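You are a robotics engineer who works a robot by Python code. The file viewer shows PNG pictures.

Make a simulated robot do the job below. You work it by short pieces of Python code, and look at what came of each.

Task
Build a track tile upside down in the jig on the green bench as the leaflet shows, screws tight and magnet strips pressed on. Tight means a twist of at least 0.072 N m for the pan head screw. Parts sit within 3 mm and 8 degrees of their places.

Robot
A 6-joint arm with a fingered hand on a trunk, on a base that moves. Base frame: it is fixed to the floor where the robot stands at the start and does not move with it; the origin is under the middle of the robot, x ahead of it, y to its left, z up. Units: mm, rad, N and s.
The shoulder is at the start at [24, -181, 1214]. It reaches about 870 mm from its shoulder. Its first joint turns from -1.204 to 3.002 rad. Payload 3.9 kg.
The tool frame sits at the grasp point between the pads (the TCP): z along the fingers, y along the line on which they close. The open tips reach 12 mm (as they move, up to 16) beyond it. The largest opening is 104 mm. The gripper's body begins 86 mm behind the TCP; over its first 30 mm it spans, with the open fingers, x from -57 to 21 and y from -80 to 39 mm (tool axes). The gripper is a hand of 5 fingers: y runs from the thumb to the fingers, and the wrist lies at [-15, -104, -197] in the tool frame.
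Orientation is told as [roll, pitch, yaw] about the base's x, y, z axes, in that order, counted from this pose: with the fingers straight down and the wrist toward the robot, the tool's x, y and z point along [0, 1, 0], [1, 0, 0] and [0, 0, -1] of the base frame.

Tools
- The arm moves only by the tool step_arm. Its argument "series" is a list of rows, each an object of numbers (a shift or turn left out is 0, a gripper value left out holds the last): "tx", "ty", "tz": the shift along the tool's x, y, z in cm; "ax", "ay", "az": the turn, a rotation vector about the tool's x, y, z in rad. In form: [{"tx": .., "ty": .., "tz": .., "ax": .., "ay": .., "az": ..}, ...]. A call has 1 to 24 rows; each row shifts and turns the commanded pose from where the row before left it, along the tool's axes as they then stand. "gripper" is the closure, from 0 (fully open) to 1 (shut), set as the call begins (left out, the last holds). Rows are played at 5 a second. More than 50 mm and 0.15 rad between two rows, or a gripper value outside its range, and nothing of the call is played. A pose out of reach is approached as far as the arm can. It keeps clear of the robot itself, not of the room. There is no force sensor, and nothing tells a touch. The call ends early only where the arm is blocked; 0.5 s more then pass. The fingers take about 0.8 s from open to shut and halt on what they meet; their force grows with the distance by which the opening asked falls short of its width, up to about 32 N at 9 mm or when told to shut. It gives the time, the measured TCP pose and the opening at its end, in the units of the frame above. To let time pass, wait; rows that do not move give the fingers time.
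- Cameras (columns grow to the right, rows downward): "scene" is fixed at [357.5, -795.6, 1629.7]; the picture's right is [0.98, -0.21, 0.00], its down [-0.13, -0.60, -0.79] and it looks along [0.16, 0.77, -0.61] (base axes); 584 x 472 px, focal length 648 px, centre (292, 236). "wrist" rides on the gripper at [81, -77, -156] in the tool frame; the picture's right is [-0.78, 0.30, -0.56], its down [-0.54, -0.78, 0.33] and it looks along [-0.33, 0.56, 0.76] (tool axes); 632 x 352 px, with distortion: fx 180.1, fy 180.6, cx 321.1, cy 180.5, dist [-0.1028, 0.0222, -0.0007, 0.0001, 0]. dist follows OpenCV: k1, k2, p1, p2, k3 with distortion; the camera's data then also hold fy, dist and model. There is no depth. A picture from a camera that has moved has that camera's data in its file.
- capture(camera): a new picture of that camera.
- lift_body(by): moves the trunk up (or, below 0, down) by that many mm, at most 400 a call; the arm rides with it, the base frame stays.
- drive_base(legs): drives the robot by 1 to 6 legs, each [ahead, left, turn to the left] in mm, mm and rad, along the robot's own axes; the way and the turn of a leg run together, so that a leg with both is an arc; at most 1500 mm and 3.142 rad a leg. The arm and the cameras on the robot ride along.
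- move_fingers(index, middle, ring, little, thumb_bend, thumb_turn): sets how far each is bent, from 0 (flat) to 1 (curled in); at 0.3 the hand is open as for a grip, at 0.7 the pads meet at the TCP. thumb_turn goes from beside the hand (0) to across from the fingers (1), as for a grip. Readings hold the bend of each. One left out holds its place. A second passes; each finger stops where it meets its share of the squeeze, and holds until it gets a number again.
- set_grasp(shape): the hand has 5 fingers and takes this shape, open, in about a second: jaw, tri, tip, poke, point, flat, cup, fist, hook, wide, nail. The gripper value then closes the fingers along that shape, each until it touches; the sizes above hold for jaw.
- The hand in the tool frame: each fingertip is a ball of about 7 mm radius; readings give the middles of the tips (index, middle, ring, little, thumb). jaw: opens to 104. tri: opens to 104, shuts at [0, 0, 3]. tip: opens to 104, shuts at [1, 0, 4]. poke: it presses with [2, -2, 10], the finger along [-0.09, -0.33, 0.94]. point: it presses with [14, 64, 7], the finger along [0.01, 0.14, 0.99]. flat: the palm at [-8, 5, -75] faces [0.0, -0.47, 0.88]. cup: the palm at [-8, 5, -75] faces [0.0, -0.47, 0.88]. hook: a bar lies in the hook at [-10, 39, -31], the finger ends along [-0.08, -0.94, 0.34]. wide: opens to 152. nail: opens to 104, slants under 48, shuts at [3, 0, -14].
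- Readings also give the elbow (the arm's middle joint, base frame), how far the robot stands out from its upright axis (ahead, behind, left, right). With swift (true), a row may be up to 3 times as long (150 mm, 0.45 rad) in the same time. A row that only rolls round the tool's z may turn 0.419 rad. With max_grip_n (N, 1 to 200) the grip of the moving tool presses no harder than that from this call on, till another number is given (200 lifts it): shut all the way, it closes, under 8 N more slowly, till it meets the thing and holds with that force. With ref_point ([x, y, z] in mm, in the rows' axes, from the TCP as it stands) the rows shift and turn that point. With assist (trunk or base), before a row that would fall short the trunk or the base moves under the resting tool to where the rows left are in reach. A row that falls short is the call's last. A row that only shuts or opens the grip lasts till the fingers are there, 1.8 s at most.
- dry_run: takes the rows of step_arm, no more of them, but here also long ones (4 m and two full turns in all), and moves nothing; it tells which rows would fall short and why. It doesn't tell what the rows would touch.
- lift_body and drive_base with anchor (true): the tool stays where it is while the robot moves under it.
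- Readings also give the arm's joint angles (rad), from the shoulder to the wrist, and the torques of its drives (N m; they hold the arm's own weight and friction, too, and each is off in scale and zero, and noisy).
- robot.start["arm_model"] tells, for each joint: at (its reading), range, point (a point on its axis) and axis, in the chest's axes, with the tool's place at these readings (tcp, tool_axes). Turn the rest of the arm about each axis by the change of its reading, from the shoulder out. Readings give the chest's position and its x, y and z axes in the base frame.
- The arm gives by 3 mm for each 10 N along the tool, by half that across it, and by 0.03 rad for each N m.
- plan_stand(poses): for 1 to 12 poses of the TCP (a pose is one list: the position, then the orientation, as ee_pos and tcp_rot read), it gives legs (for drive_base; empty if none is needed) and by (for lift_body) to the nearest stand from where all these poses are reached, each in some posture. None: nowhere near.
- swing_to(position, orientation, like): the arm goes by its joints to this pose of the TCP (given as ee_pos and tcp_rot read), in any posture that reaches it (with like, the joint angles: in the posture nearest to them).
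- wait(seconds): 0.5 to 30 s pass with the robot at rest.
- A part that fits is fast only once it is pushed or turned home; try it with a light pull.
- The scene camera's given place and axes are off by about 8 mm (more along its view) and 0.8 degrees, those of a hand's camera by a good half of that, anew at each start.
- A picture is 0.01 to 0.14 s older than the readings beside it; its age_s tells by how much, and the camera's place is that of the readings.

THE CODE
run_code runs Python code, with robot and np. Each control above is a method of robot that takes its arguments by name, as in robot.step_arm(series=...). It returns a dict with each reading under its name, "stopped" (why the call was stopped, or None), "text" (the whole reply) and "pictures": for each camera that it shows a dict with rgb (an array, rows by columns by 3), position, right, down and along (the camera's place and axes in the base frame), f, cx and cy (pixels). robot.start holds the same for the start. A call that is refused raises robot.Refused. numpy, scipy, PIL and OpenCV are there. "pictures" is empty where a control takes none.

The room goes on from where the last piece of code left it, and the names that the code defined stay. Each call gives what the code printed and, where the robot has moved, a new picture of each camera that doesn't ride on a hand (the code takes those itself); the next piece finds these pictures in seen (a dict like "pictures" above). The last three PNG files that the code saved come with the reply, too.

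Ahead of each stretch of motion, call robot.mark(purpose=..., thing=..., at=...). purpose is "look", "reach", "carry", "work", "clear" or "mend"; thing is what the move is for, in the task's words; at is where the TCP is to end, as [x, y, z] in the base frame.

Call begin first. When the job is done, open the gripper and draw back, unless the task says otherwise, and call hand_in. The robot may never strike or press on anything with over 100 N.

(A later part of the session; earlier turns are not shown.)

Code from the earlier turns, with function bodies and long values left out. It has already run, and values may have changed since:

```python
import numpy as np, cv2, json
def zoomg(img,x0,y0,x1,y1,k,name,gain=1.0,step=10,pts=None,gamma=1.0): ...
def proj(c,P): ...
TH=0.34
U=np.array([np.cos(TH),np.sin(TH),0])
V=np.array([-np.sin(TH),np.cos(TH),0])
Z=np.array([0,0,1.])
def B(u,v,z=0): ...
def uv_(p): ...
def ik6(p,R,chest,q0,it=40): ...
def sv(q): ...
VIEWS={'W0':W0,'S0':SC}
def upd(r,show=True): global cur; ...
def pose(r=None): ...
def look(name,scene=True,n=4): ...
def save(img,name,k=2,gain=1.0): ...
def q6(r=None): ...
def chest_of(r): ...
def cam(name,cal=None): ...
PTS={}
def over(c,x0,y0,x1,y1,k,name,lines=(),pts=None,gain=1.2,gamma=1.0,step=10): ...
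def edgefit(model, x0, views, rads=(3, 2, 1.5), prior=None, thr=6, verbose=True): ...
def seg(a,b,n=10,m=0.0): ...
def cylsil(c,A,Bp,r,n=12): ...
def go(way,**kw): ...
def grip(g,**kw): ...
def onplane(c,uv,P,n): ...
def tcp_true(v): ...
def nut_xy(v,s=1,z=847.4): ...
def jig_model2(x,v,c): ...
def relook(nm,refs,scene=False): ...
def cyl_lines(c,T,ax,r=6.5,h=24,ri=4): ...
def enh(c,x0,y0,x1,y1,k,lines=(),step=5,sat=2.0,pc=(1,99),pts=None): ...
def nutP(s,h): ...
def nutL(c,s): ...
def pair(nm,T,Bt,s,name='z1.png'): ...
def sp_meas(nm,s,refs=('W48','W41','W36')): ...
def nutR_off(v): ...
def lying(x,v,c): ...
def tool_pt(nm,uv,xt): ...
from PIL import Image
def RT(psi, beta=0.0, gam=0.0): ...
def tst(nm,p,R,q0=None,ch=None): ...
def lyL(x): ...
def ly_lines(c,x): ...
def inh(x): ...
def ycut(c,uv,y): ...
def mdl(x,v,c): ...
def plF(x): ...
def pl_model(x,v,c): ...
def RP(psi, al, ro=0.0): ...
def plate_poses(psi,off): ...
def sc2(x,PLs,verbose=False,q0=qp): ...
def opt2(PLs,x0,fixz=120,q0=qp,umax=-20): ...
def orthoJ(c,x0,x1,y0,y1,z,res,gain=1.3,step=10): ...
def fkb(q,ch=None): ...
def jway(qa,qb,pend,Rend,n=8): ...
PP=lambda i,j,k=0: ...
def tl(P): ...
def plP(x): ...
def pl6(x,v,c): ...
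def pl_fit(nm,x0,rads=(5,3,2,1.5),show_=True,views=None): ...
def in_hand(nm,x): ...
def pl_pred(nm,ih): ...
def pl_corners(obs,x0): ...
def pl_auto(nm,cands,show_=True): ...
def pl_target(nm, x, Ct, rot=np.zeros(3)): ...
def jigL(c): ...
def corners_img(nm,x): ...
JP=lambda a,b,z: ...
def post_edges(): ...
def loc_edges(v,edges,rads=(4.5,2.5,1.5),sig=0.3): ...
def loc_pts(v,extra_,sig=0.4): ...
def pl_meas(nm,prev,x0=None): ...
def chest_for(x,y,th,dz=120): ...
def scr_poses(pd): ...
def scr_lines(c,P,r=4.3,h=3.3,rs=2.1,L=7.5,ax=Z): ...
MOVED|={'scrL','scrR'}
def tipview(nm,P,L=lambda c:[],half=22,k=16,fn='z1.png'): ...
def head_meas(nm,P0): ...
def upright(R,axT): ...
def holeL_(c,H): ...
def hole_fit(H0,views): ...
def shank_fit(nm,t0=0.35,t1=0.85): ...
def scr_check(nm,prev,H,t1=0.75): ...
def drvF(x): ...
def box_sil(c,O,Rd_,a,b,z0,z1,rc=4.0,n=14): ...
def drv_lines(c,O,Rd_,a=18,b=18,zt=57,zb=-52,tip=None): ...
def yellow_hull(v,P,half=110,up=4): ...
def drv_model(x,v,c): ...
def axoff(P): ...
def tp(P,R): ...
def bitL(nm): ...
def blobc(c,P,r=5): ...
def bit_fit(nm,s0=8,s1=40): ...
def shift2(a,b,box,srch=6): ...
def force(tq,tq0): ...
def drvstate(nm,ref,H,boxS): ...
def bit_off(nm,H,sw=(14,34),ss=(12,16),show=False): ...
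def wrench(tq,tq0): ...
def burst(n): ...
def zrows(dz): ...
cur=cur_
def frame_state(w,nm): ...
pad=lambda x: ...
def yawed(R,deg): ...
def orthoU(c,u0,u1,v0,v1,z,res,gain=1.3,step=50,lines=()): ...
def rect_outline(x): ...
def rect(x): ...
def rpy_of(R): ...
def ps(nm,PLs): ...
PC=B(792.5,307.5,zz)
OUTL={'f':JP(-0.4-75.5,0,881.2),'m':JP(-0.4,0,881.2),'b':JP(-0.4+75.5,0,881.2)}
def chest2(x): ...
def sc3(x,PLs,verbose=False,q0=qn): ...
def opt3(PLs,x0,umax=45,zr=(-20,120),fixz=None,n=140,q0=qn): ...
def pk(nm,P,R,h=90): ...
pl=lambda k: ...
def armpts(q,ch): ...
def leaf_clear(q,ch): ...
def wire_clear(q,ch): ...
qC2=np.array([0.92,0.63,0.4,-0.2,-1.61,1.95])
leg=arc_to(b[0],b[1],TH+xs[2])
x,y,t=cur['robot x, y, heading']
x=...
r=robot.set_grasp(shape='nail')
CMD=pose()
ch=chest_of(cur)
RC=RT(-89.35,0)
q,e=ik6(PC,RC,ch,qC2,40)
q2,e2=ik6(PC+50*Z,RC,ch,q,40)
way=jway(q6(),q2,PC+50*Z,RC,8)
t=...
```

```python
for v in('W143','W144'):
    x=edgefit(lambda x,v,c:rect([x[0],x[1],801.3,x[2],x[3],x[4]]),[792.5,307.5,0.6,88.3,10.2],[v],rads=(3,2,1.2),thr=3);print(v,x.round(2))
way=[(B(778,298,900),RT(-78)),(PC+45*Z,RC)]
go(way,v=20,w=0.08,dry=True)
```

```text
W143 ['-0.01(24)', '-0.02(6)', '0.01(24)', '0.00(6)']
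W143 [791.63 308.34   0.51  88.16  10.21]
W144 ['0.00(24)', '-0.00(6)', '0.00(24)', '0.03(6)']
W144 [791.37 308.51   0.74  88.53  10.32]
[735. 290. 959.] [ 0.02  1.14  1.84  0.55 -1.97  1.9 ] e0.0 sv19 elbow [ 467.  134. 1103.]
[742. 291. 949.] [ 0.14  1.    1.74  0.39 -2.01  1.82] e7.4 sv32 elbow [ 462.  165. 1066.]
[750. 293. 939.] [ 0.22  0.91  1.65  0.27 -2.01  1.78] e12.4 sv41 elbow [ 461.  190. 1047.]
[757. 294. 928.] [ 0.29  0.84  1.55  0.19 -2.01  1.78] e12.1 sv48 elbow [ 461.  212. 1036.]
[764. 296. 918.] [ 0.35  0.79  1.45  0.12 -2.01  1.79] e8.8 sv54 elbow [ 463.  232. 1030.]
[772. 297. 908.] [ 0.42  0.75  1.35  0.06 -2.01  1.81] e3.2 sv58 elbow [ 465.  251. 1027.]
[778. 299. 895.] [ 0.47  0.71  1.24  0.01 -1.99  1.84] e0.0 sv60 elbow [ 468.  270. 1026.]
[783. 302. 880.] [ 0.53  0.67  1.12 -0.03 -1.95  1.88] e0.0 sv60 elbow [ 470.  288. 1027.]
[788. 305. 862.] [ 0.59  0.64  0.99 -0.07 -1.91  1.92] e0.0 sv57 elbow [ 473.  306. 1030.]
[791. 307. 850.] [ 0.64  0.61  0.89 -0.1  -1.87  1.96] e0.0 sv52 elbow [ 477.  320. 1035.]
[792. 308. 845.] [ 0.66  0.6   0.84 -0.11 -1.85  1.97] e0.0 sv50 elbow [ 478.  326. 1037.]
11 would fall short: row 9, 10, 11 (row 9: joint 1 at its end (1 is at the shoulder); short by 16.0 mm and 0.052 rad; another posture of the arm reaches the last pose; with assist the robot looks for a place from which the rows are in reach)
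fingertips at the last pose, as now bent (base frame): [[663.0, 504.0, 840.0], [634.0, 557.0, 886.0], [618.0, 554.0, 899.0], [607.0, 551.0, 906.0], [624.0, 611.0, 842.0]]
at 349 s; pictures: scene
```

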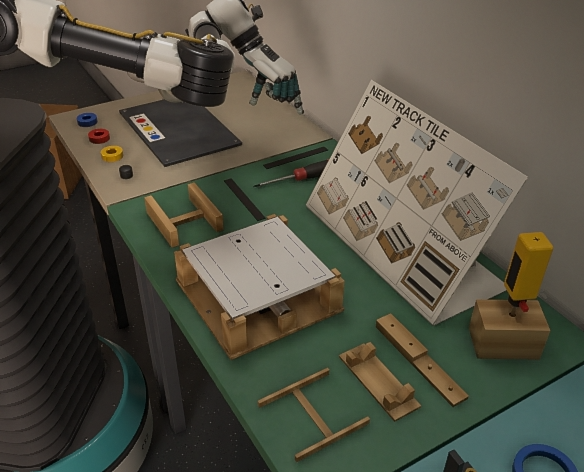

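```python
PC=B(791.5,308.4,800.);RC=RT(-89.35,0)
q3,e=ik6(PC+75*Z,RC,ch,q2,40);print(q3,e)
way=jway(q6(),q3,PC+75*Z,RC,8)+[(PC+42*Z,RC)]
go(way,v=22,w=0.08,blend=8,dry=True)
```

```text
[ 0.66  0.63  0.93 -0.1  -1.93  1.95] 0.007462725292522108
[739. 285. 965.] [-0.09  1.3   1.87  0.71 -1.86  2.03] e0.0 sv7 elbow [ 474.  115. 1150.]
[755. 277. 966.] [-0.05  1.27  1.81  0.67 -1.86  2.03] e0.0 sv10 elbow [ 474.  119. 1140.]
[769. 269. 966.] [-0.    1.22  1.75  0.61 -1.86  2.03] e0.0 sv15 elbow [ 473.  126. 1128.]
[782. 260. 964.] [ 0.05  1.18  1.68  0.55 -1.86  2.02] e0.0 sv20 elbow [ 473.  134. 1115.]
[792. 252. 959.] [ 0.11  1.12  1.6   0.49 -1.87  2.02] e0.0 sv26 elbow [ 473.  146. 1100.]
[801. 245. 951.] [ 0.18  1.07  1.52  0.42 -1.87  2.01] e0.0 sv32 elbow [ 473.  160. 1087.]
[807. 241. 940.] [ 0.25  1.    1.43  0.34 -1.88  2.  ] e0.0 sv38 elbow [ 474.  179. 1073.]
[809. 243. 925.] [ 0.34  0.92  1.33  0.25 -1.89  1.99] e0.0 sv45 elbow [ 476.  204. 1059.]
[808. 252. 909.] [ 0.43  0.84  1.22  0.15 -1.9   1.98] e0.0 sv50 elbow [ 478.  233. 1048.]
[804. 266. 895.] [ 0.51  0.77  1.12  0.07 -1.91  1.97] e0.0 sv53 elbow [ 480.  261. 1042.]
[799. 283. 885.] [ 0.57  0.7   1.04 -0.01 -1.92  1.96] e0.0 sv54 elbow [ 481.  287. 1040.]
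[794. 301. 878.] [ 0.63  0.65  0.96 -0.07 -1.93  1.95] e0.0 sv54 elbow [ 481.  310. 1040.]
[791. 308. 862.] [ 0.65  0.62  0.9  -0.1  -1.9   1.96] e0.0 sv53 elbow [ 480.  321. 1038.]
[791. 308. 848.] [ 0.65  0.6   0.86 -0.11 -1.86  1.97] e0.0 sv51 elbow [ 478.  325. 1037.]
[791. 308. 842.] [ 0.66  0.6   0.84 -0.11 -1.84  1.98] e0.0 sv50 elbow [ 477.  326. 1036.]
15 every row is in reach
fingertips at the last pose, as now bent (base frame): [[662.0, 504.0, 837.0], [633.0, 557.0, 883.0], [617.0, 554.0, 896.0], [607.0, 551.0, 903.0], [623.0, 612.0, 839.0]]
at 349 s; pictures: scene
```

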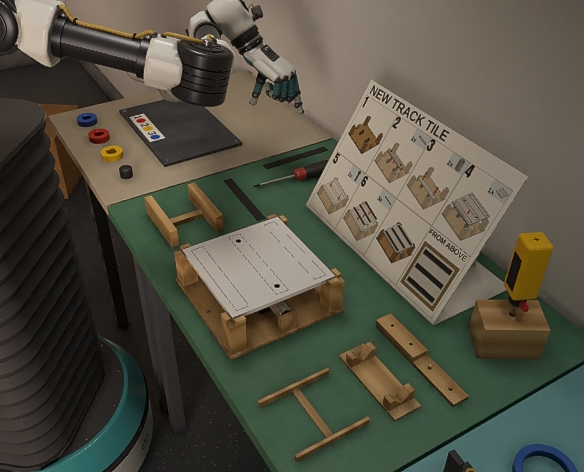

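```python
way[-1]=(PC+26*Z,RC)
go(way,v=22,w=0.08,blend=8,gripper=0.70,max_grip_n=5)
print(cur['fingertips'],cur['bend'],cur['opening'])
look('145')
save(VIEWS['W145']['rgb'],'z1.png',2,1.2)
zoomg(VIEWS['W145'],260,150,380,270,8,'z2.png',1.4)
zoomg(VIEWS['S145'],250,90,340,190,9,'z3.png',1.5)
```

```text
t 353.4 stop None pos [644.1, 555.1, 825.4] uv [792.3 308.5 825.4] rpy [0.0, -0.005, -1.221] open 31.7
   q [0.648, 0.585, 0.0, 0.817, -0.119, -1.812, 1.993] tq [13.82, 14.36, 1.04, 4.01, -1.96, -0.25, 0.13] elbow uv [ 475.  327. 1032.]
   err uvz [ 0.8  0.1 -0.6] rot mrad [-5.  -0.1 -1.5]
[[2.2, 22.9, -14.6], [-8.5, -4.0, -46.4], [-24.4, -7.6, -54.5], [-36.6, -7.7, -61.8], [1.9, -23.0, -15.2]] [0.7, 0.93, 0.95, 0.96, 0.5, 1.0] 31.7
at 353 s; pictures: scene, z1.png, z2.png, z3.png
```

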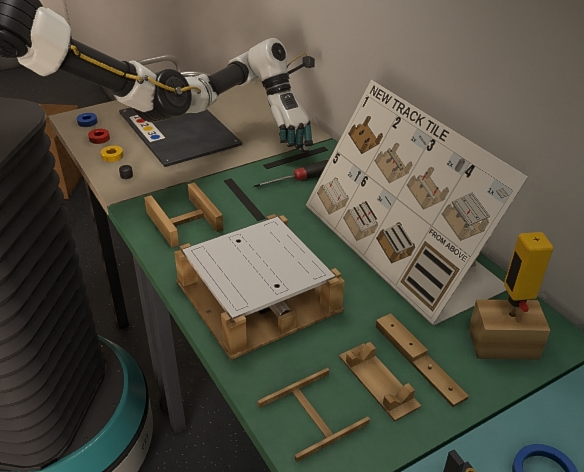

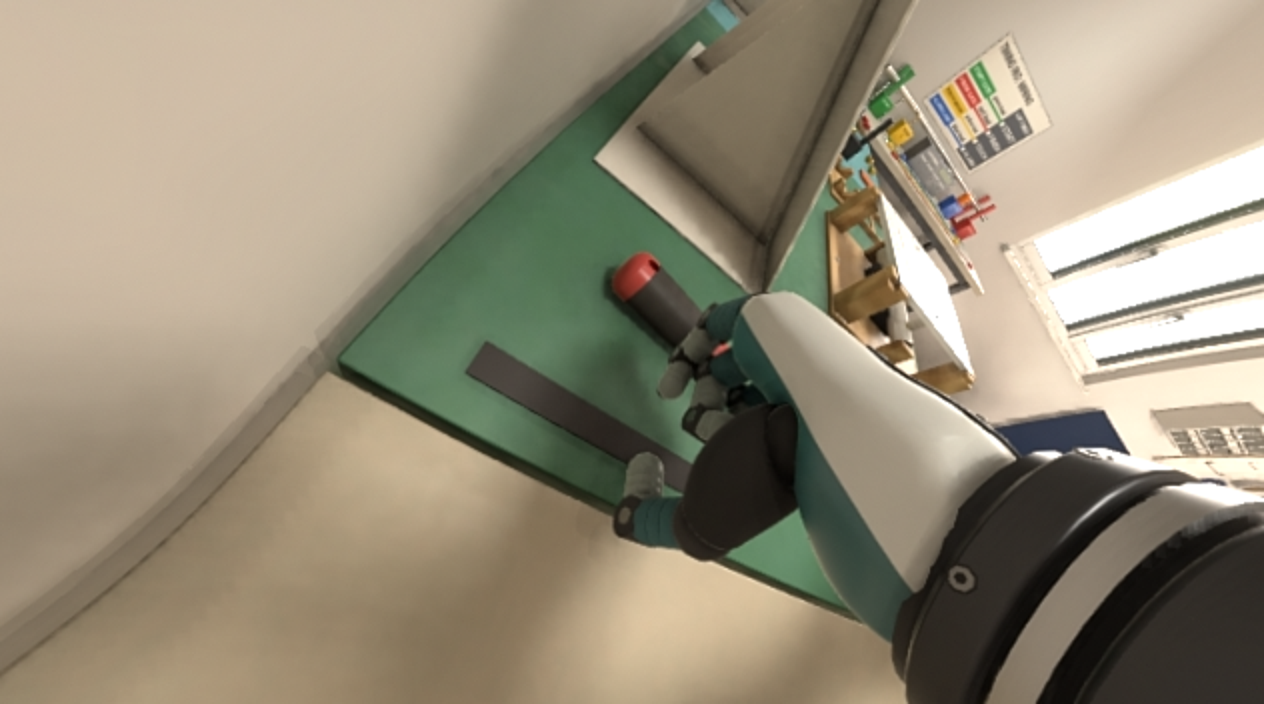

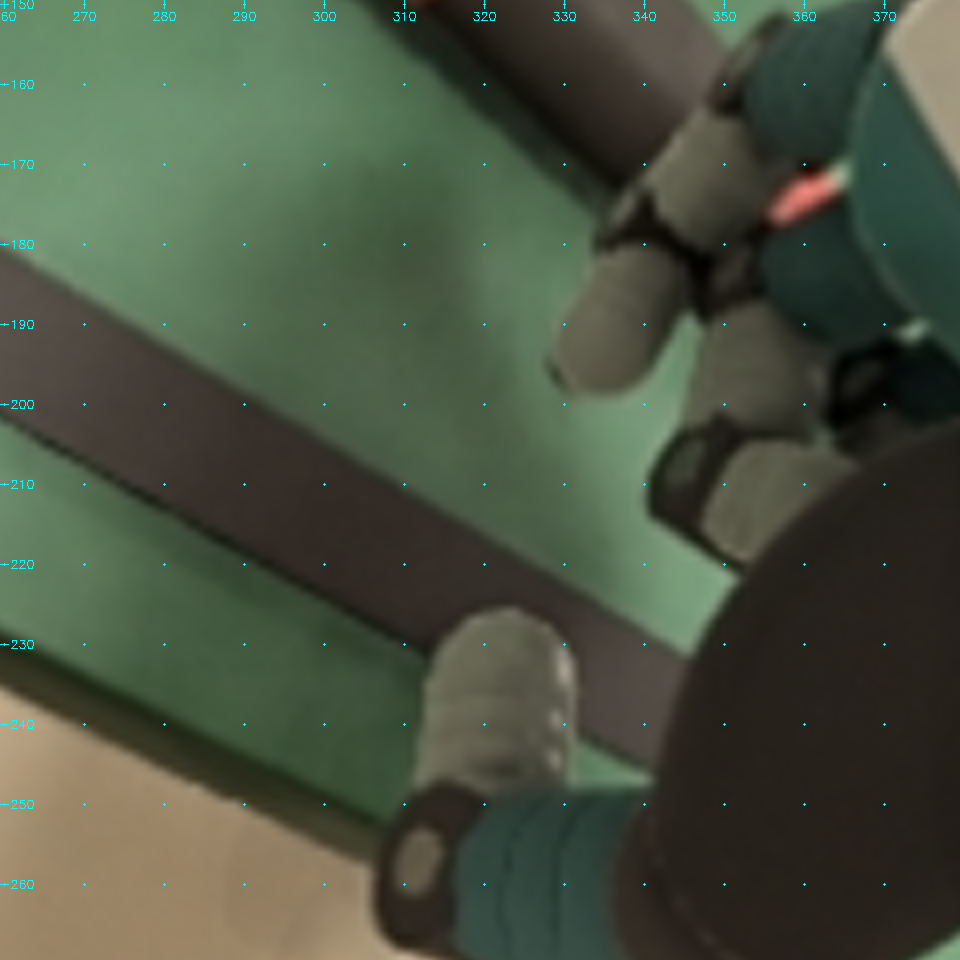

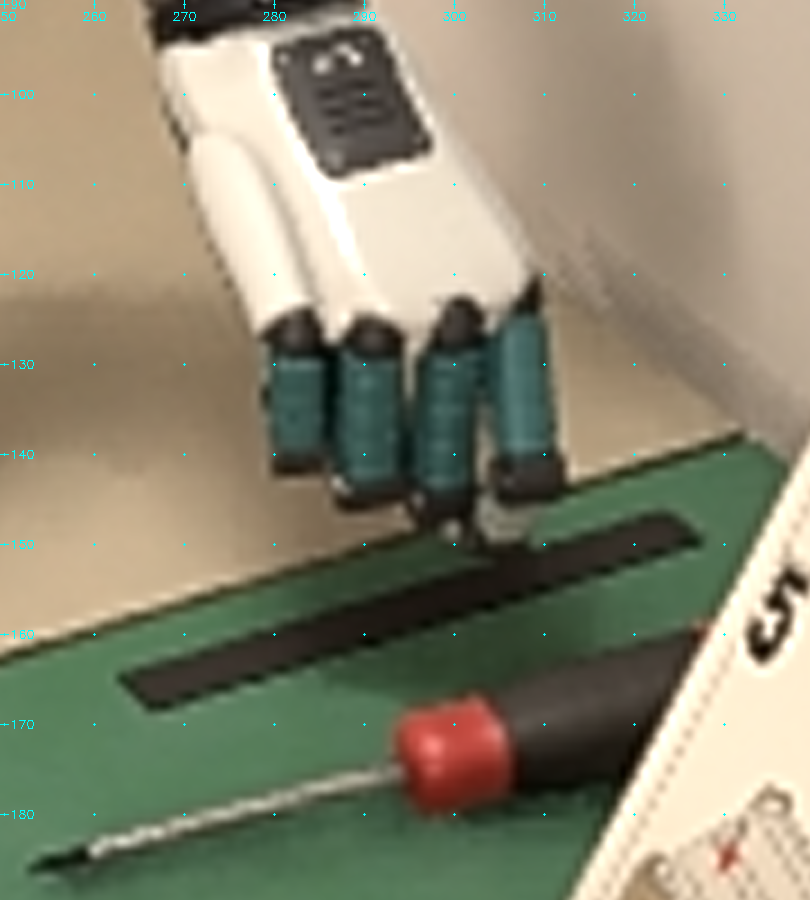

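```python
cw=cam('W145');p,R=tcp_true('W145');print(uv_(p),uv_(pose()[0]))
for nm,px,xt in[('PIPcap',(352.5,156),15),('DIPcap',(337.5,176),12),('PIPouter',(356,151.5),8),('nail',(328.5,196),2),('thDIP',(311.7,257.5),11),('midDIP',(345,207.5),0)]:
    print(nm,(R.T@(onplane(cw,px,p+R[:,0]*xt,R[:,0])-p)).round(1))
def rect_part(x,lo,hi,ends=(1,)):
    c=B(x[0],x[1],x[2]);t=np.radians(x[3]);a=U*np.cos(t)+V*np.sin(t);b=np.cross(Z,a)
    L=[seg(c+lo*a+s*x[5]*b,c+hi*a+s*x[5]*b,24) for s in(-1,1)]
    return L+[seg(c+e*x[4]*a-x[5]*b,c+e*x[4]*a+x[5]*b,6,0.25) for e in ends]
def m(x,v,c): return rect_part(x,-5,84) if v=='W145' else rect(x)
x=edgefit(m,[791.5,308.4,801.3,0.6,88.3,10.2],['W143','W144','W145'],rads=(3,2,1.2),thr=3);print(x.round(2))
x2=edgefit(lambda x,v,c:rect_part([x[0],x[1],801.3,x[2],88.3,x[3]],-5,84),[791.5,308.4,0.6,10.2],['W145'],rads=(3,2,1.2),thr=3);print(x2.round(2))
# handle
def hm(x,v,c): return cylsil(c,B(785,x[0],x[2]),B(835,x[1],x[2]),x[3])
xh=edgefit(hm,[226,221,816,15.5],['W143','W144','S144','W134'],rads=(3,2,1.5),thr=3);print(xh.round(1))
over(cw,220,150,380,270,8,'z1.png',[proj(cw,k) for k in rect(x)]+[proj(cw,k) for k in hm(xh,0,cw)],pts=proj(cw,np.array([p+R@np.array(cur['fingertips'][i]) for i in(0,4)])),gain=1.5)
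```

```text
[789.82 308.31 825.62] [792.35 308.52 825.4 ]
PIPcap [ 15.   42.3 -49.4]
DIPcap [ 12.   30.  -28.5]
PIPouter [  8.   58.7 -42.7]
nail [ 2.  20.2 -5.2]
thDIP [ 11.  -48.3 -27.1]
midDIP [  0.   -0.8 -36.6]
W143 ['0.18(24)', '-1.42(4)', '0.17(24)', '0.25(6)']
W144 ['-0.08(24)', 'nan(0)', '0.23(24)', '-0.18(6)']
W145 ['-0.02(24)', '0.20(24)', '0.07(6)']
[790.31 306.9  795.24   0.73  88.09  10.65]
W145 ['-0.01(24)', '0.00(24)', '-0.05(6)']
[789.7  309.59   0.66  10.41]
W143 ['0.54(8)', '-0.23(9)']
W144 ['-0.11(6)', '0.35(10)']
S144 ['-0.09(7)', '0.66(12)']
W134 ['-0.29(11)', '-0.37(12)']
[222.3 218.1 814.6  13.3]
at 353 s; pictures: z1.png
```

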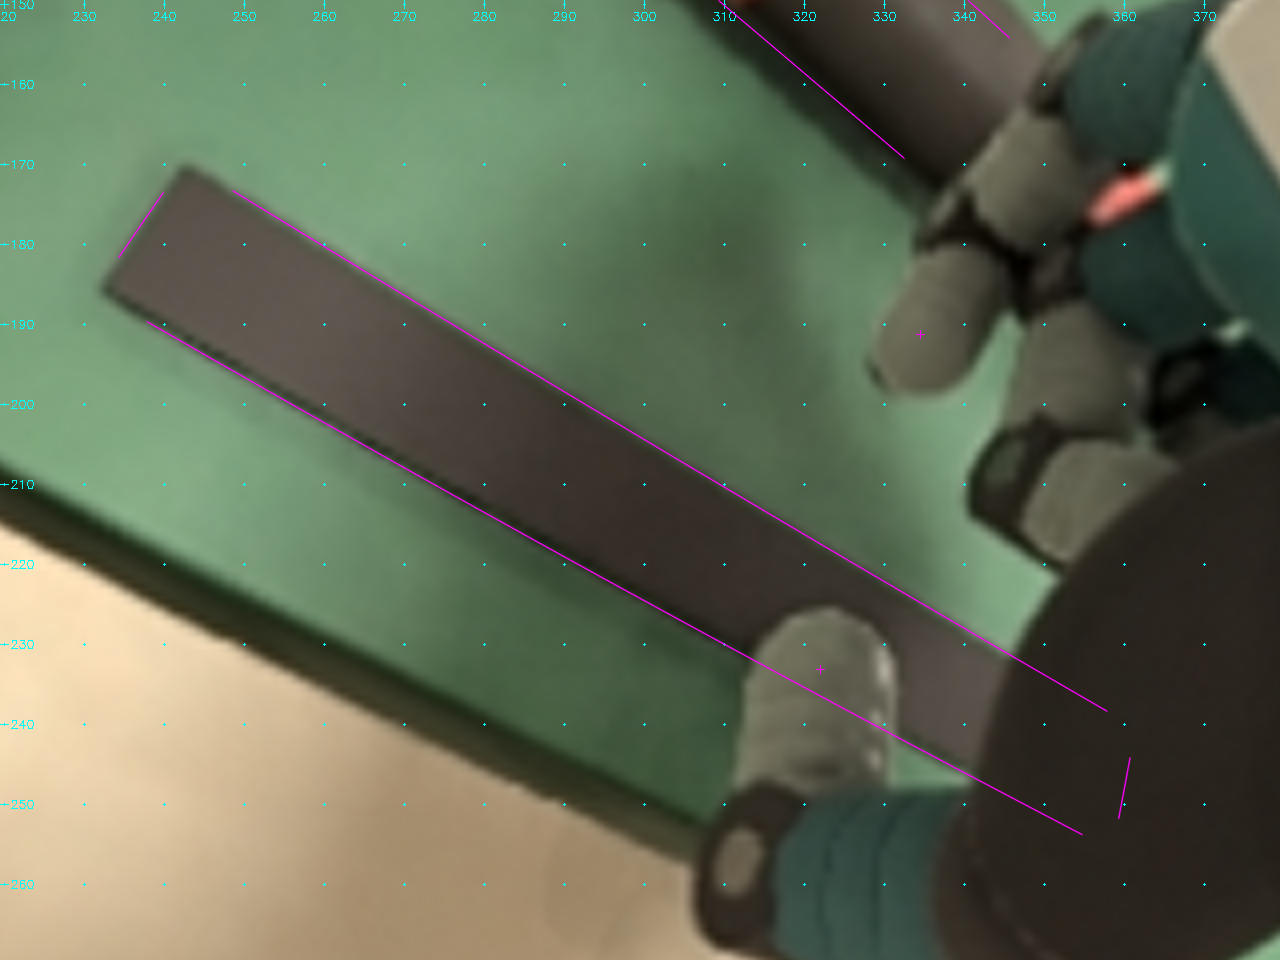

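```python
TIP=np.array([2.,0,-8.])
tqh=cur['joint torques']
P1=CMD[0]+B(-0.8,1.0,0)
go([(P1-22*Z,CMD[1]),(P1-33.5*Z,CMD[1])],v=7,blend=3)
print(cur['fingertips'],cur['opening'],force(cur['joint torques'],tqh)[0])
look('146');cw=cam('W146');p,R=tcp_true('W146');print(uv_(p))
x2=edgefit(lambda x,v,c:rect_part([x[0],x[1],801.3,x[2],88.3,x[3]],15,84),[789.7,309.6,0.6,10.2],['W146'],rads=(3,2,1.2),thr=3);print(x2.round(2))
zoomg(VIEWS['W146'],280,170,370,260,10,'z1.png',1.7)
zoomg(VIEWS['S146'],260,120,335,185,12,'z2.png',1.6)
```

```text
t 355.1 stop None pos [643.4, 556.3, 792.9] uv [792.1 309.9 792.9] rpy [0.004, -0.003, -1.219] open 31.7
   q [0.681, 0.552, 0.0, 0.668, -0.15, -1.693, 2.023] tq [12.67, 13.7, 0.81, 3.39, -1.34, -0.32, 0.1] elbow uv [ 474.  344. 1034.]
   err uvz [1.4 0.5 0.4] rot mrad [-3.  -4.   0.5]
[[2.2, 22.9, -14.6], [-8.5, -4.0, -46.4], [-24.4, -7.6, -54.5], [-36.6, -7.7, -61.8], [1.9, -23.0, -15.2]] 31.7 [0.38 0.36 2.4 ]
[788.63 309.01 793.43]
W146 ['0.01(24)', '0.00(24)', '-0.01(6)']
[788.85 308.18   0.59  10.57]
at 355 s; pictures: scene, z1.png, z2.png
```

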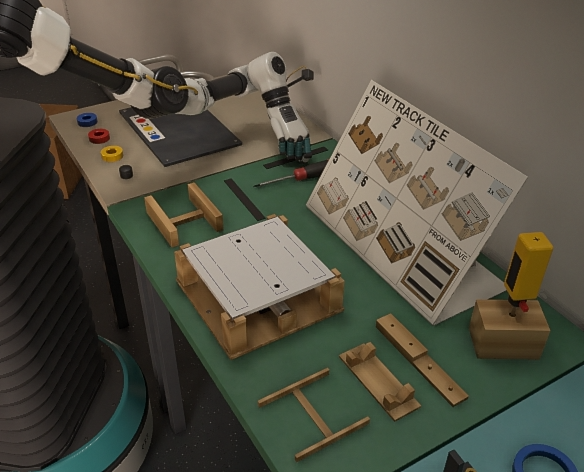

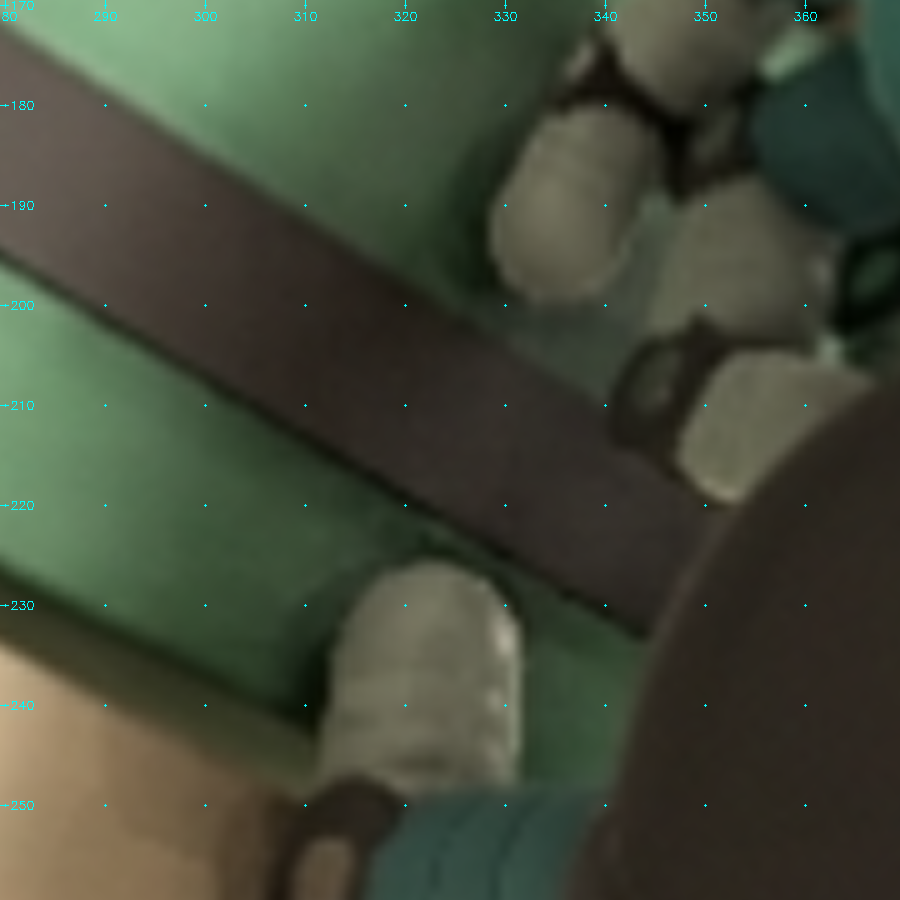

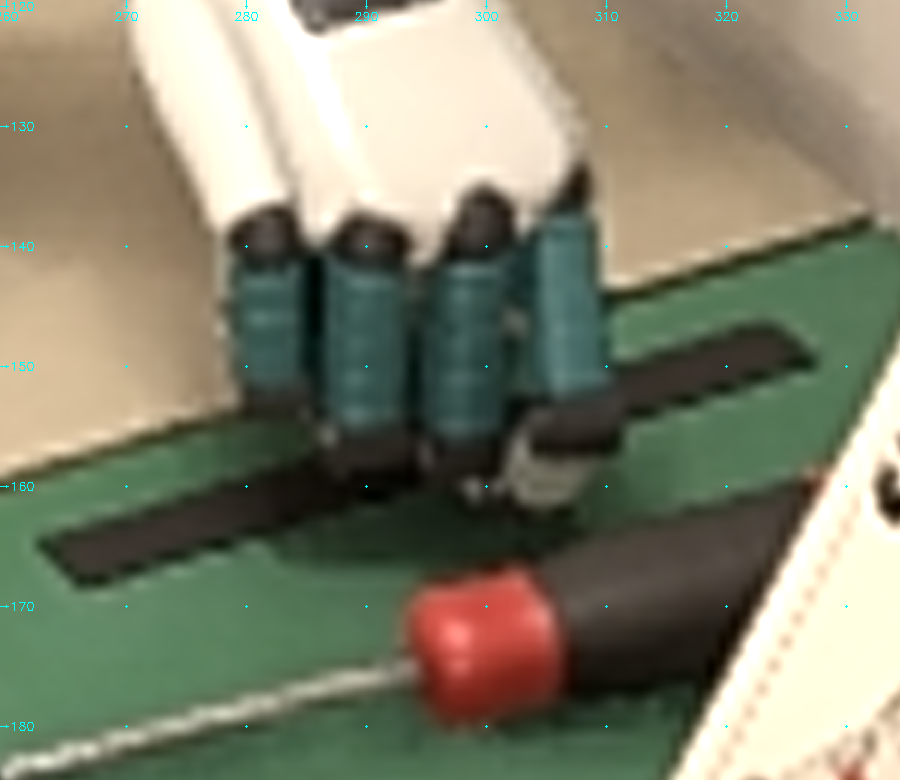

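```python
r=grip(1.0,max_grip_n=5,n=1)
print(cur['fingertips'],cur['opening'],force(cur['joint torques'],tqh)[0])
look('147');cw=cam('W147');p,R=tcp_true('W147');print(uv_(p))
zoomg(VIEWS['W147'],220,150,370,260,8,'z1.png',1.7)
zoomg(VIEWS['S147'],260,120,335,185,12,'z2.png',1.6)
```

```text
t 355.9 stop None pos [642.0, 556.0, 793.1] uv [790.7 310.1 793.1] rpy [0.002, -0.006, -1.22] open 21.7
   q [0.681, 0.552, 0.0, 0.668, -0.152, -1.693, 2.023] tq [12.71, 11.74, 0.86, 4.05, -1.09, -0.16, 0.13] elbow uv [ 473.  340. 1034.]
   tips [[4.1, 15.2, -13.4], [-8.8, -4.2, -47.8], [-24.4, -7.6, -54.5], [-36.6, -7.7, -61.8], [1.8, -17.6, -15.3]] [0.72, 0.93, 0.95, 0.96, 0.5, 1.0]
[[4.1, 15.2, -13.4], [-8.8, -4.2, -47.8], [-24.4, -7.6, -54.5], [-36.6, -7.7, -61.8], [1.8, -17.6, -15.3]] 21.7 [ 0.87 -2.12  3.38]
[790.25 309.37 792.44]
at 356 s; pictures: scene, z1.png, z2.png
```

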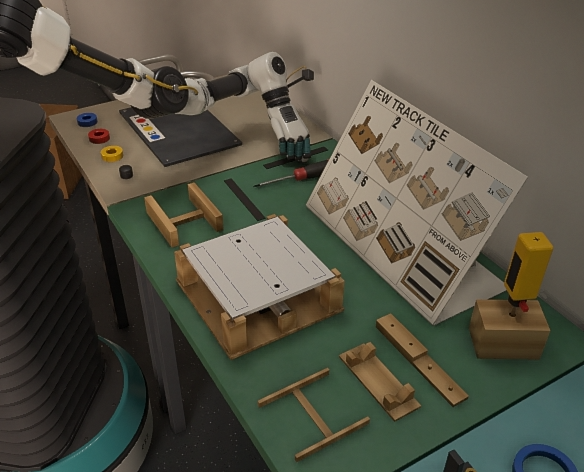

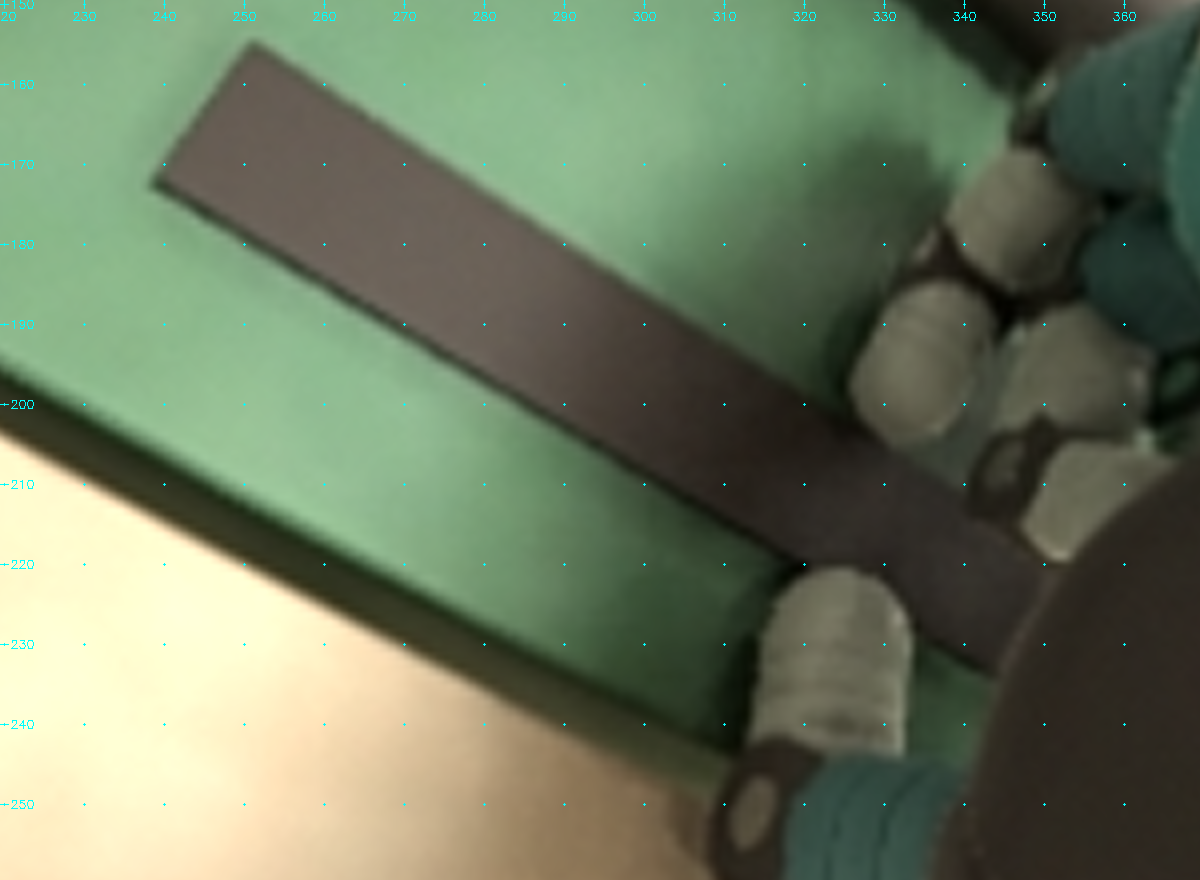

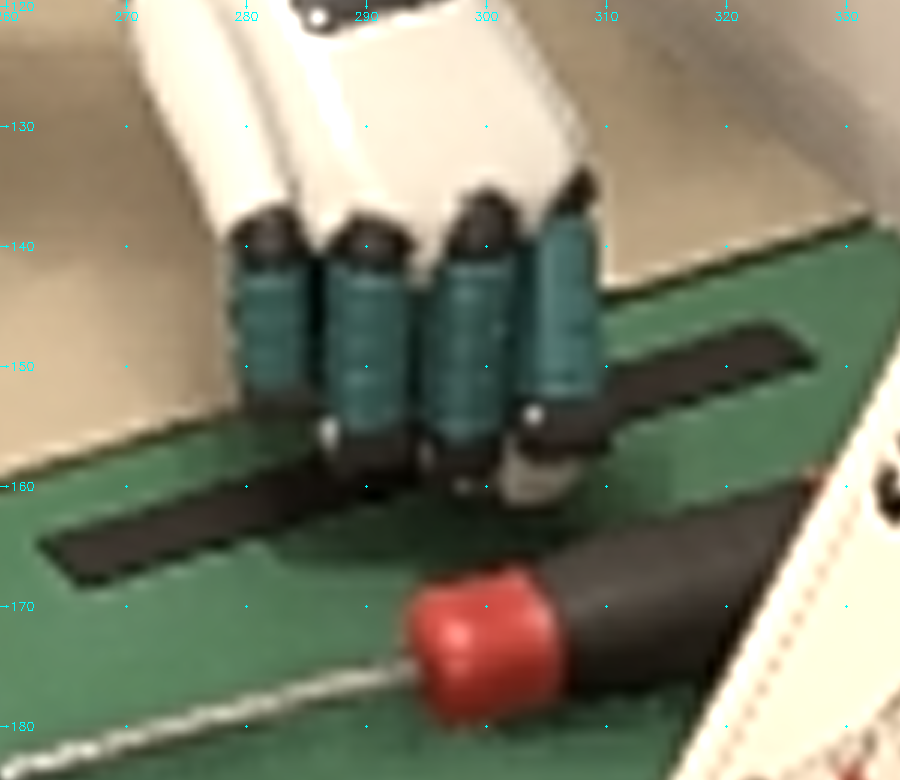

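```python
robot.mark(purpose='carry',thing='far magnet strip',at=list(OUTL['b']))
r=robot.step_arm(series=zrows([4,6,6]));upd(r);CMD=(CMD[0]+16*Z,CMD[1])
print(cur['fingertips'],cur['opening'])
look('148');cw=cam('W148');p,R=tcp_true('W148');print(uv_(p))
zoomg(VIEWS['W148'],220,140,370,260,8,'z1.png',1.7)
zoomg(VIEWS['S148'],255,120,335,185,12,'z2.png',1.6)
```

```text
t 357.0 stop None pos [643.6, 556.4, 807.6] uv [792.3 309.9 807.6] rpy [0.002, -0.004, -1.22] open 9.1
   q [0.667, 0.567, 0.0, 0.738, -0.136, -1.751, 2.007] tq [13.71, 13.92, 1.02, 3.9, -1.98, -0.26, 0.1] elbow uv [ 475.  336. 1035.]
[[4.2, 4.5, -14.3], [-9.0, -4.3, -48.2], [-24.8, -7.2, -56.9], [-36.5, -7.9, -62.9], [1.8, -17.6, -15.3]] 9.1
[791.63 309.37 808.24]
at 357 s; pictures: scene, z1.png, z2.png
```

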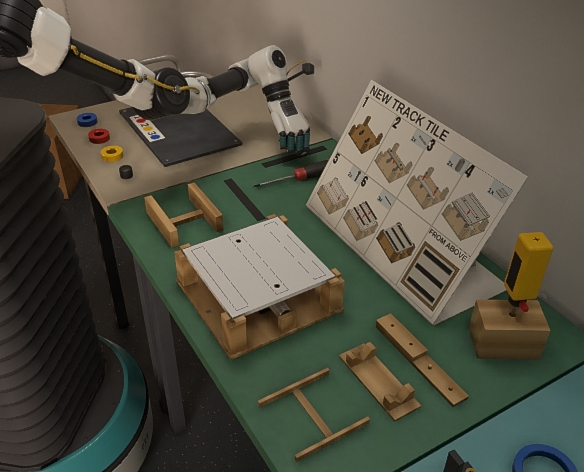

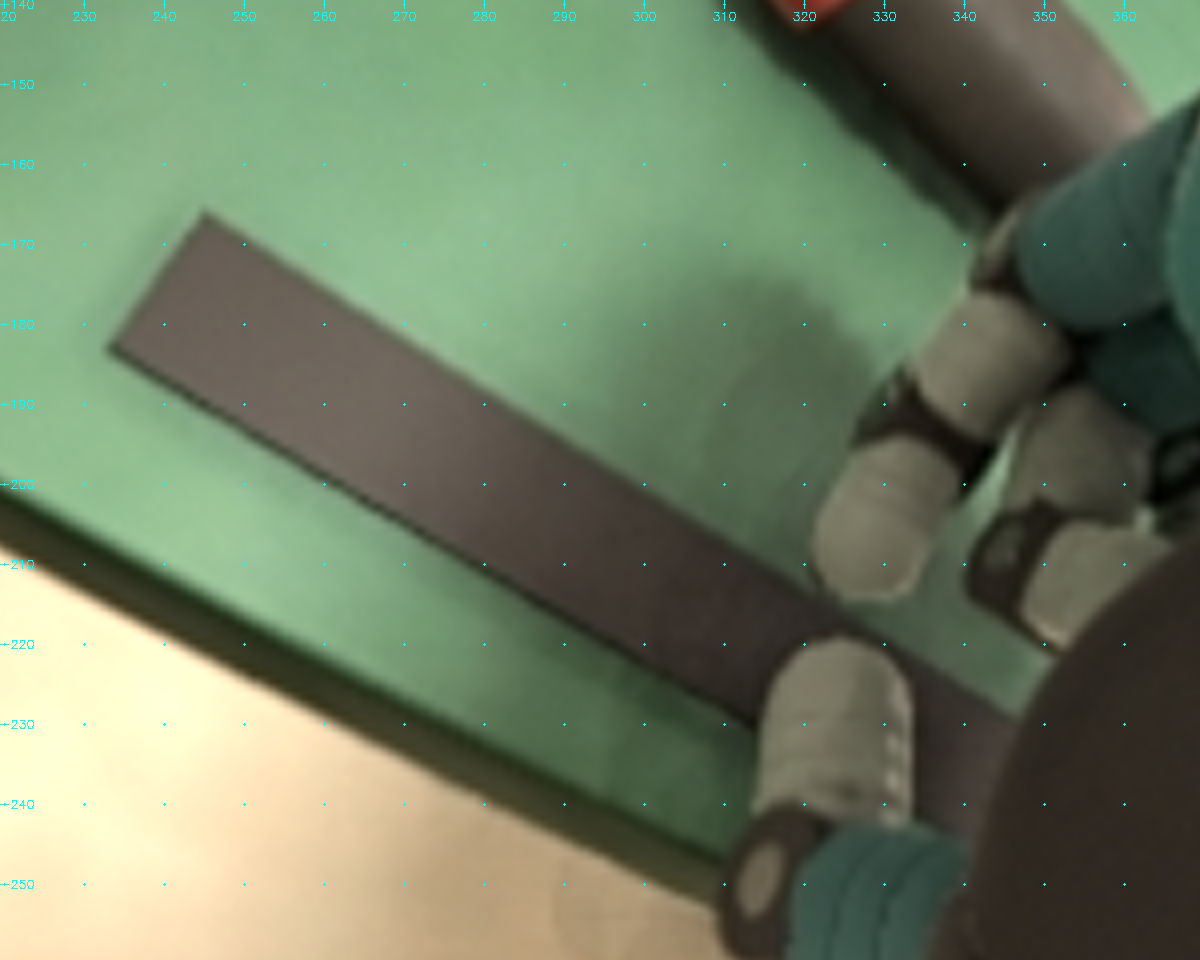

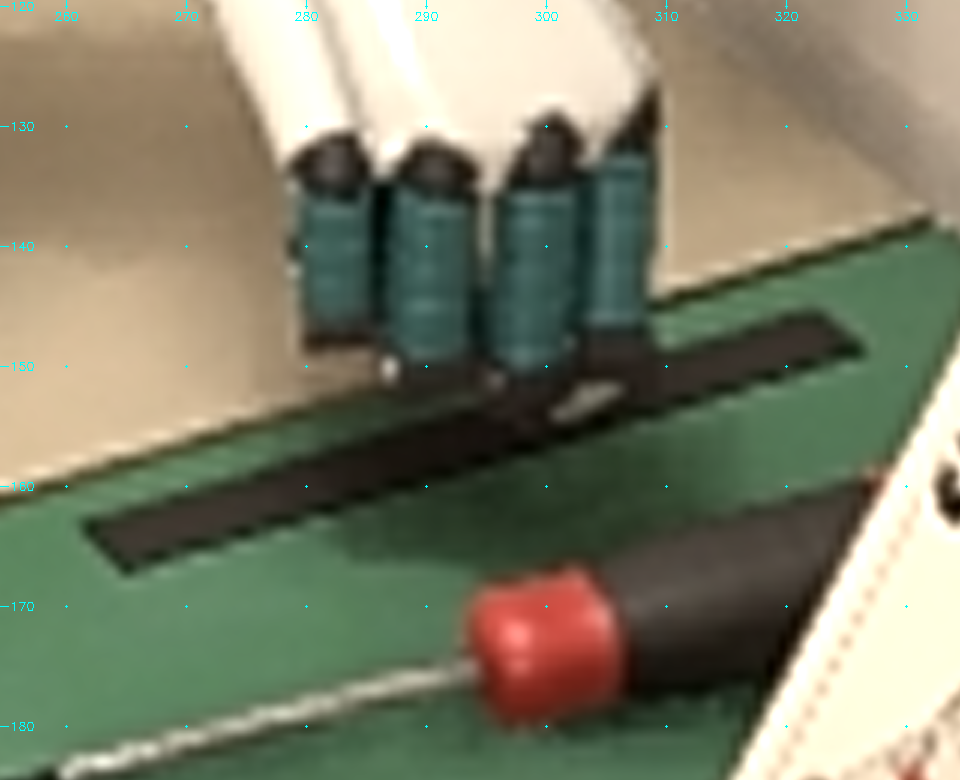

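```python
look('149');r=robot.dry_run(series=[dict(tx=0.)]);print(r['text'])
for n in('146','147','148'):
    print(n,shift2(VIEWS['S145'],VIEWS['S'+n],(258,160,280,172),3),shift2(VIEWS['S145'],VIEWS['S'+n],(314,143,329,153),3))
for n in('146','147','148','149'):
    p,R=tcp_true('W'+n)
    x2=edgefit(lambda x,v,c:rect_part([x[0],x[1],801.3,x[2],88.3,x[3]],20,84),[789.7,309.6+(3 if n>'147' else 0),0.6,10.2],['W'+n],rads=(4,2,1.2),thr=3,verbose=False);print(n,uv_(p),x2.round(2),R.T@(B(x2[0],x2[1],801.3)-p))
ims=[enh(cam('W'+n),308,178,348,242,11,sat=1.0,pc=(0.5,99.5)) for n in('145','146','147','149')]
Image.fromarray(np.concatenate(ims,1)).save('z1.png')
```

```text
every row is in reach
fingertips at the last pose, as now bent (base frame): [[647.0, 555.0, 820.0], [632.0, 558.0, 854.0], [616.0, 555.0, 862.0], [606.0, 552.0, 868.0], [638.0, 574.0, 822.0]]
146 (array([ 0.02, -0.02]), np.float32(0.993)) (array([ 0.03, -0.01]), np.float32(0.997))
147 (array([ 0.  , -0.01]), np.float32(0.994)) (array([ 0.01, -0.01]), np.float32(0.997))
148 (array([-1.22, -1.03]), np.float32(0.916)) (array([-0.76, -0.65]), np.float32(0.927))
146 [788.63 309.01 793.43] [788.85 308.15   0.62  10.57] [ 0.23  0.91 -7.86]
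147 [790.25 309.37 792.44] [790.46 310.13   0.61  10.48] [ 0.24 -0.72 -8.86]
148 [791.63 309.37 808.24] [791.11 315.68  -0.13  10.45] [-0.45 -6.34  6.93]
149 [791.63 309.37 808.24] [791.14 315.64  -0.12  10.45] [-0.43 -6.29  6.93]
at 357 s; pictures: scene, z1.png
```

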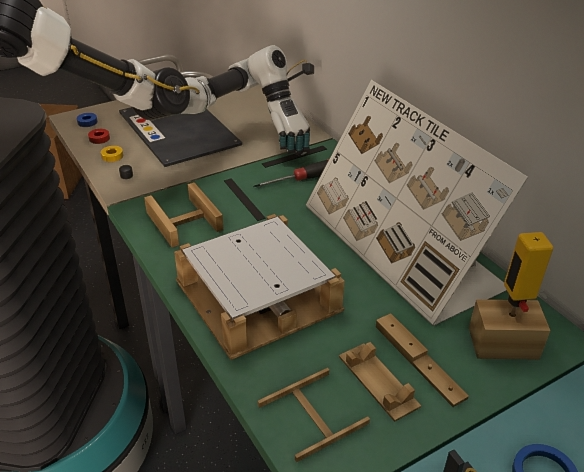

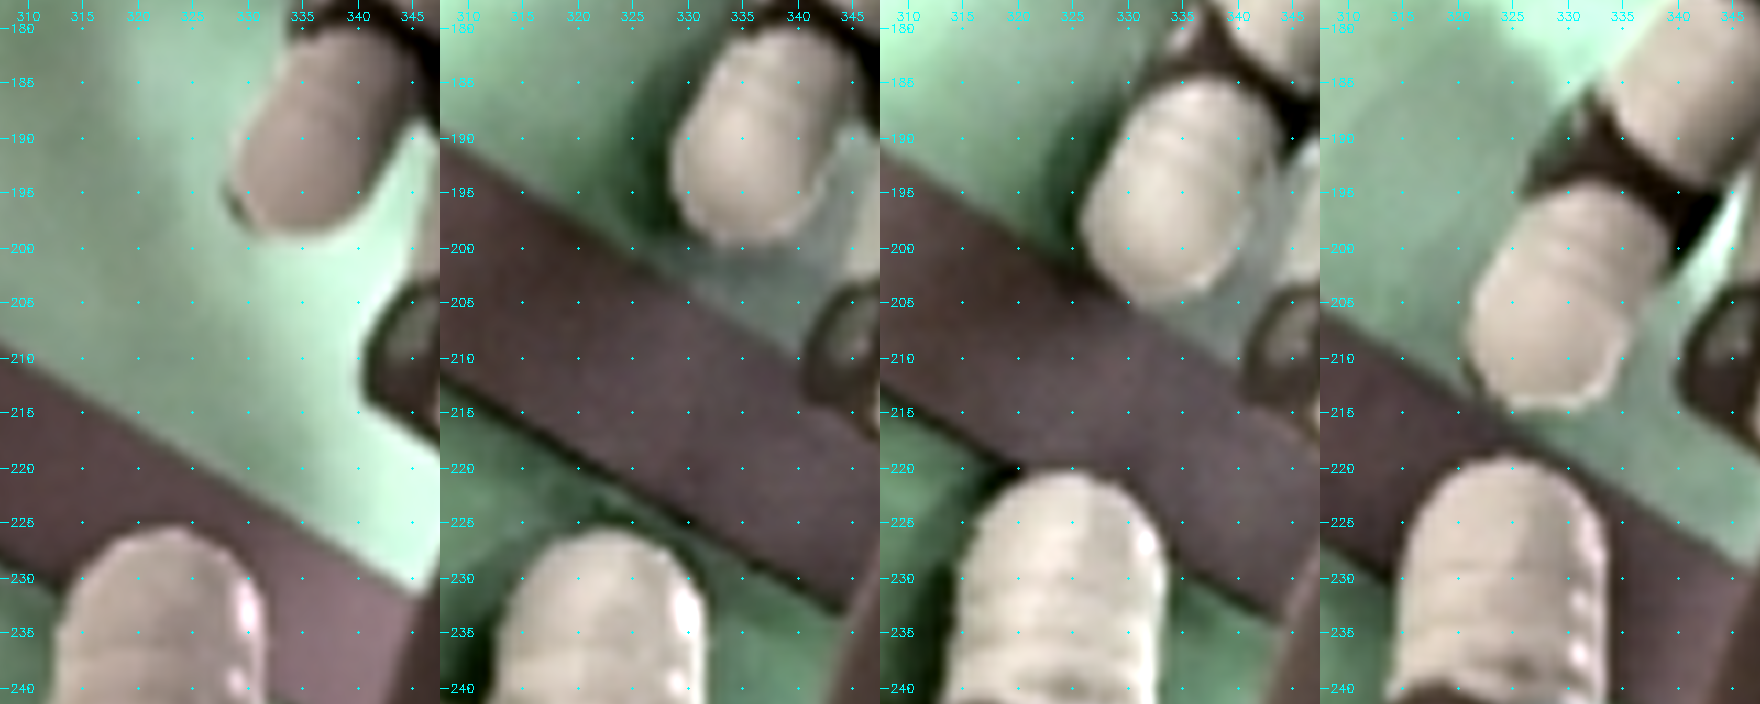

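```python
RC2=RT(-90.0,0,2.5);print(uv_(RC2[:,1]),uv_(RC2[:,2]))
P1=CMD[0]+B(-1.5,6.4,0)
robot.mark(purpose='mend',thing='far magnet strip',at=list(P1-18*Z))
go([(P1-4*Z,RC2),(P1-18.3*Z,RC2)],v=4,blend=2,gripper=0.74,max_grip_n=5)
print(cur['fingertips'],cur['opening'],force(cur['joint torques'],tqh)[0])
look('150');cw=cam('W150');p,R=tcp_true('W150');print(uv_(p))
x2=edgefit(lambda x,v,c:rect_part([x[0],x[1],801.3,x[2],88.3,x[3]],20,84),[791,315.6,0,10.2],['W150'],rads=(4,2,1.2),thr=3,verbose=False);print(x2.round(2),R.T@(B(x2[0],x2[1],801.3)-p))
print(shift2(VIEWS['S148'],VIEWS['S150'],(258,160,280,172),3))
tips=proj(cw,np.array([p+R@np.array(cur['fingertips'][i]) for i in(0,4)]))
zoomg(cw,280,170,370,260,10,'z1.png',1.7,pts=tips)
```

```text
[ 0.   -1.    0.04] [ 0.   -0.04 -1.  ]
t 359.3 stop None pos [641.2, 563.2, 792.1] uv [792.3 317.1 792.1] rpy [0.004, -0.045, -1.234] open 27.1
   q [0.744, 0.518, 0.0, 0.562, -0.227, -1.67, 2.049] tq [10.79, 10.18, 0.67, 2.44, -0.13, -0.11, 0.09] elbow uv [ 479.  361. 1042.]
   err uvz [3.1 1.3 1.9] rot mrad [-1.4 -4.  -3. ]
[[1.4, 21.4, -14.1], [-8.9, -3.3, -47.0], [-25.2, -7.1, -55.0], [-36.8, -8.5, -62.1], [2.1, -20.7, -16.1]] 27.1 [ 1.51 -1.87  8.27]
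[789.27 317.77 792.86]
[790.36 316.56  -0.18  10.53] [ 1.13  1.57 -8.37]
(array([0.02, 0.02]), np.float32(0.995))
at 359 s; pictures: scene, z1.png
```

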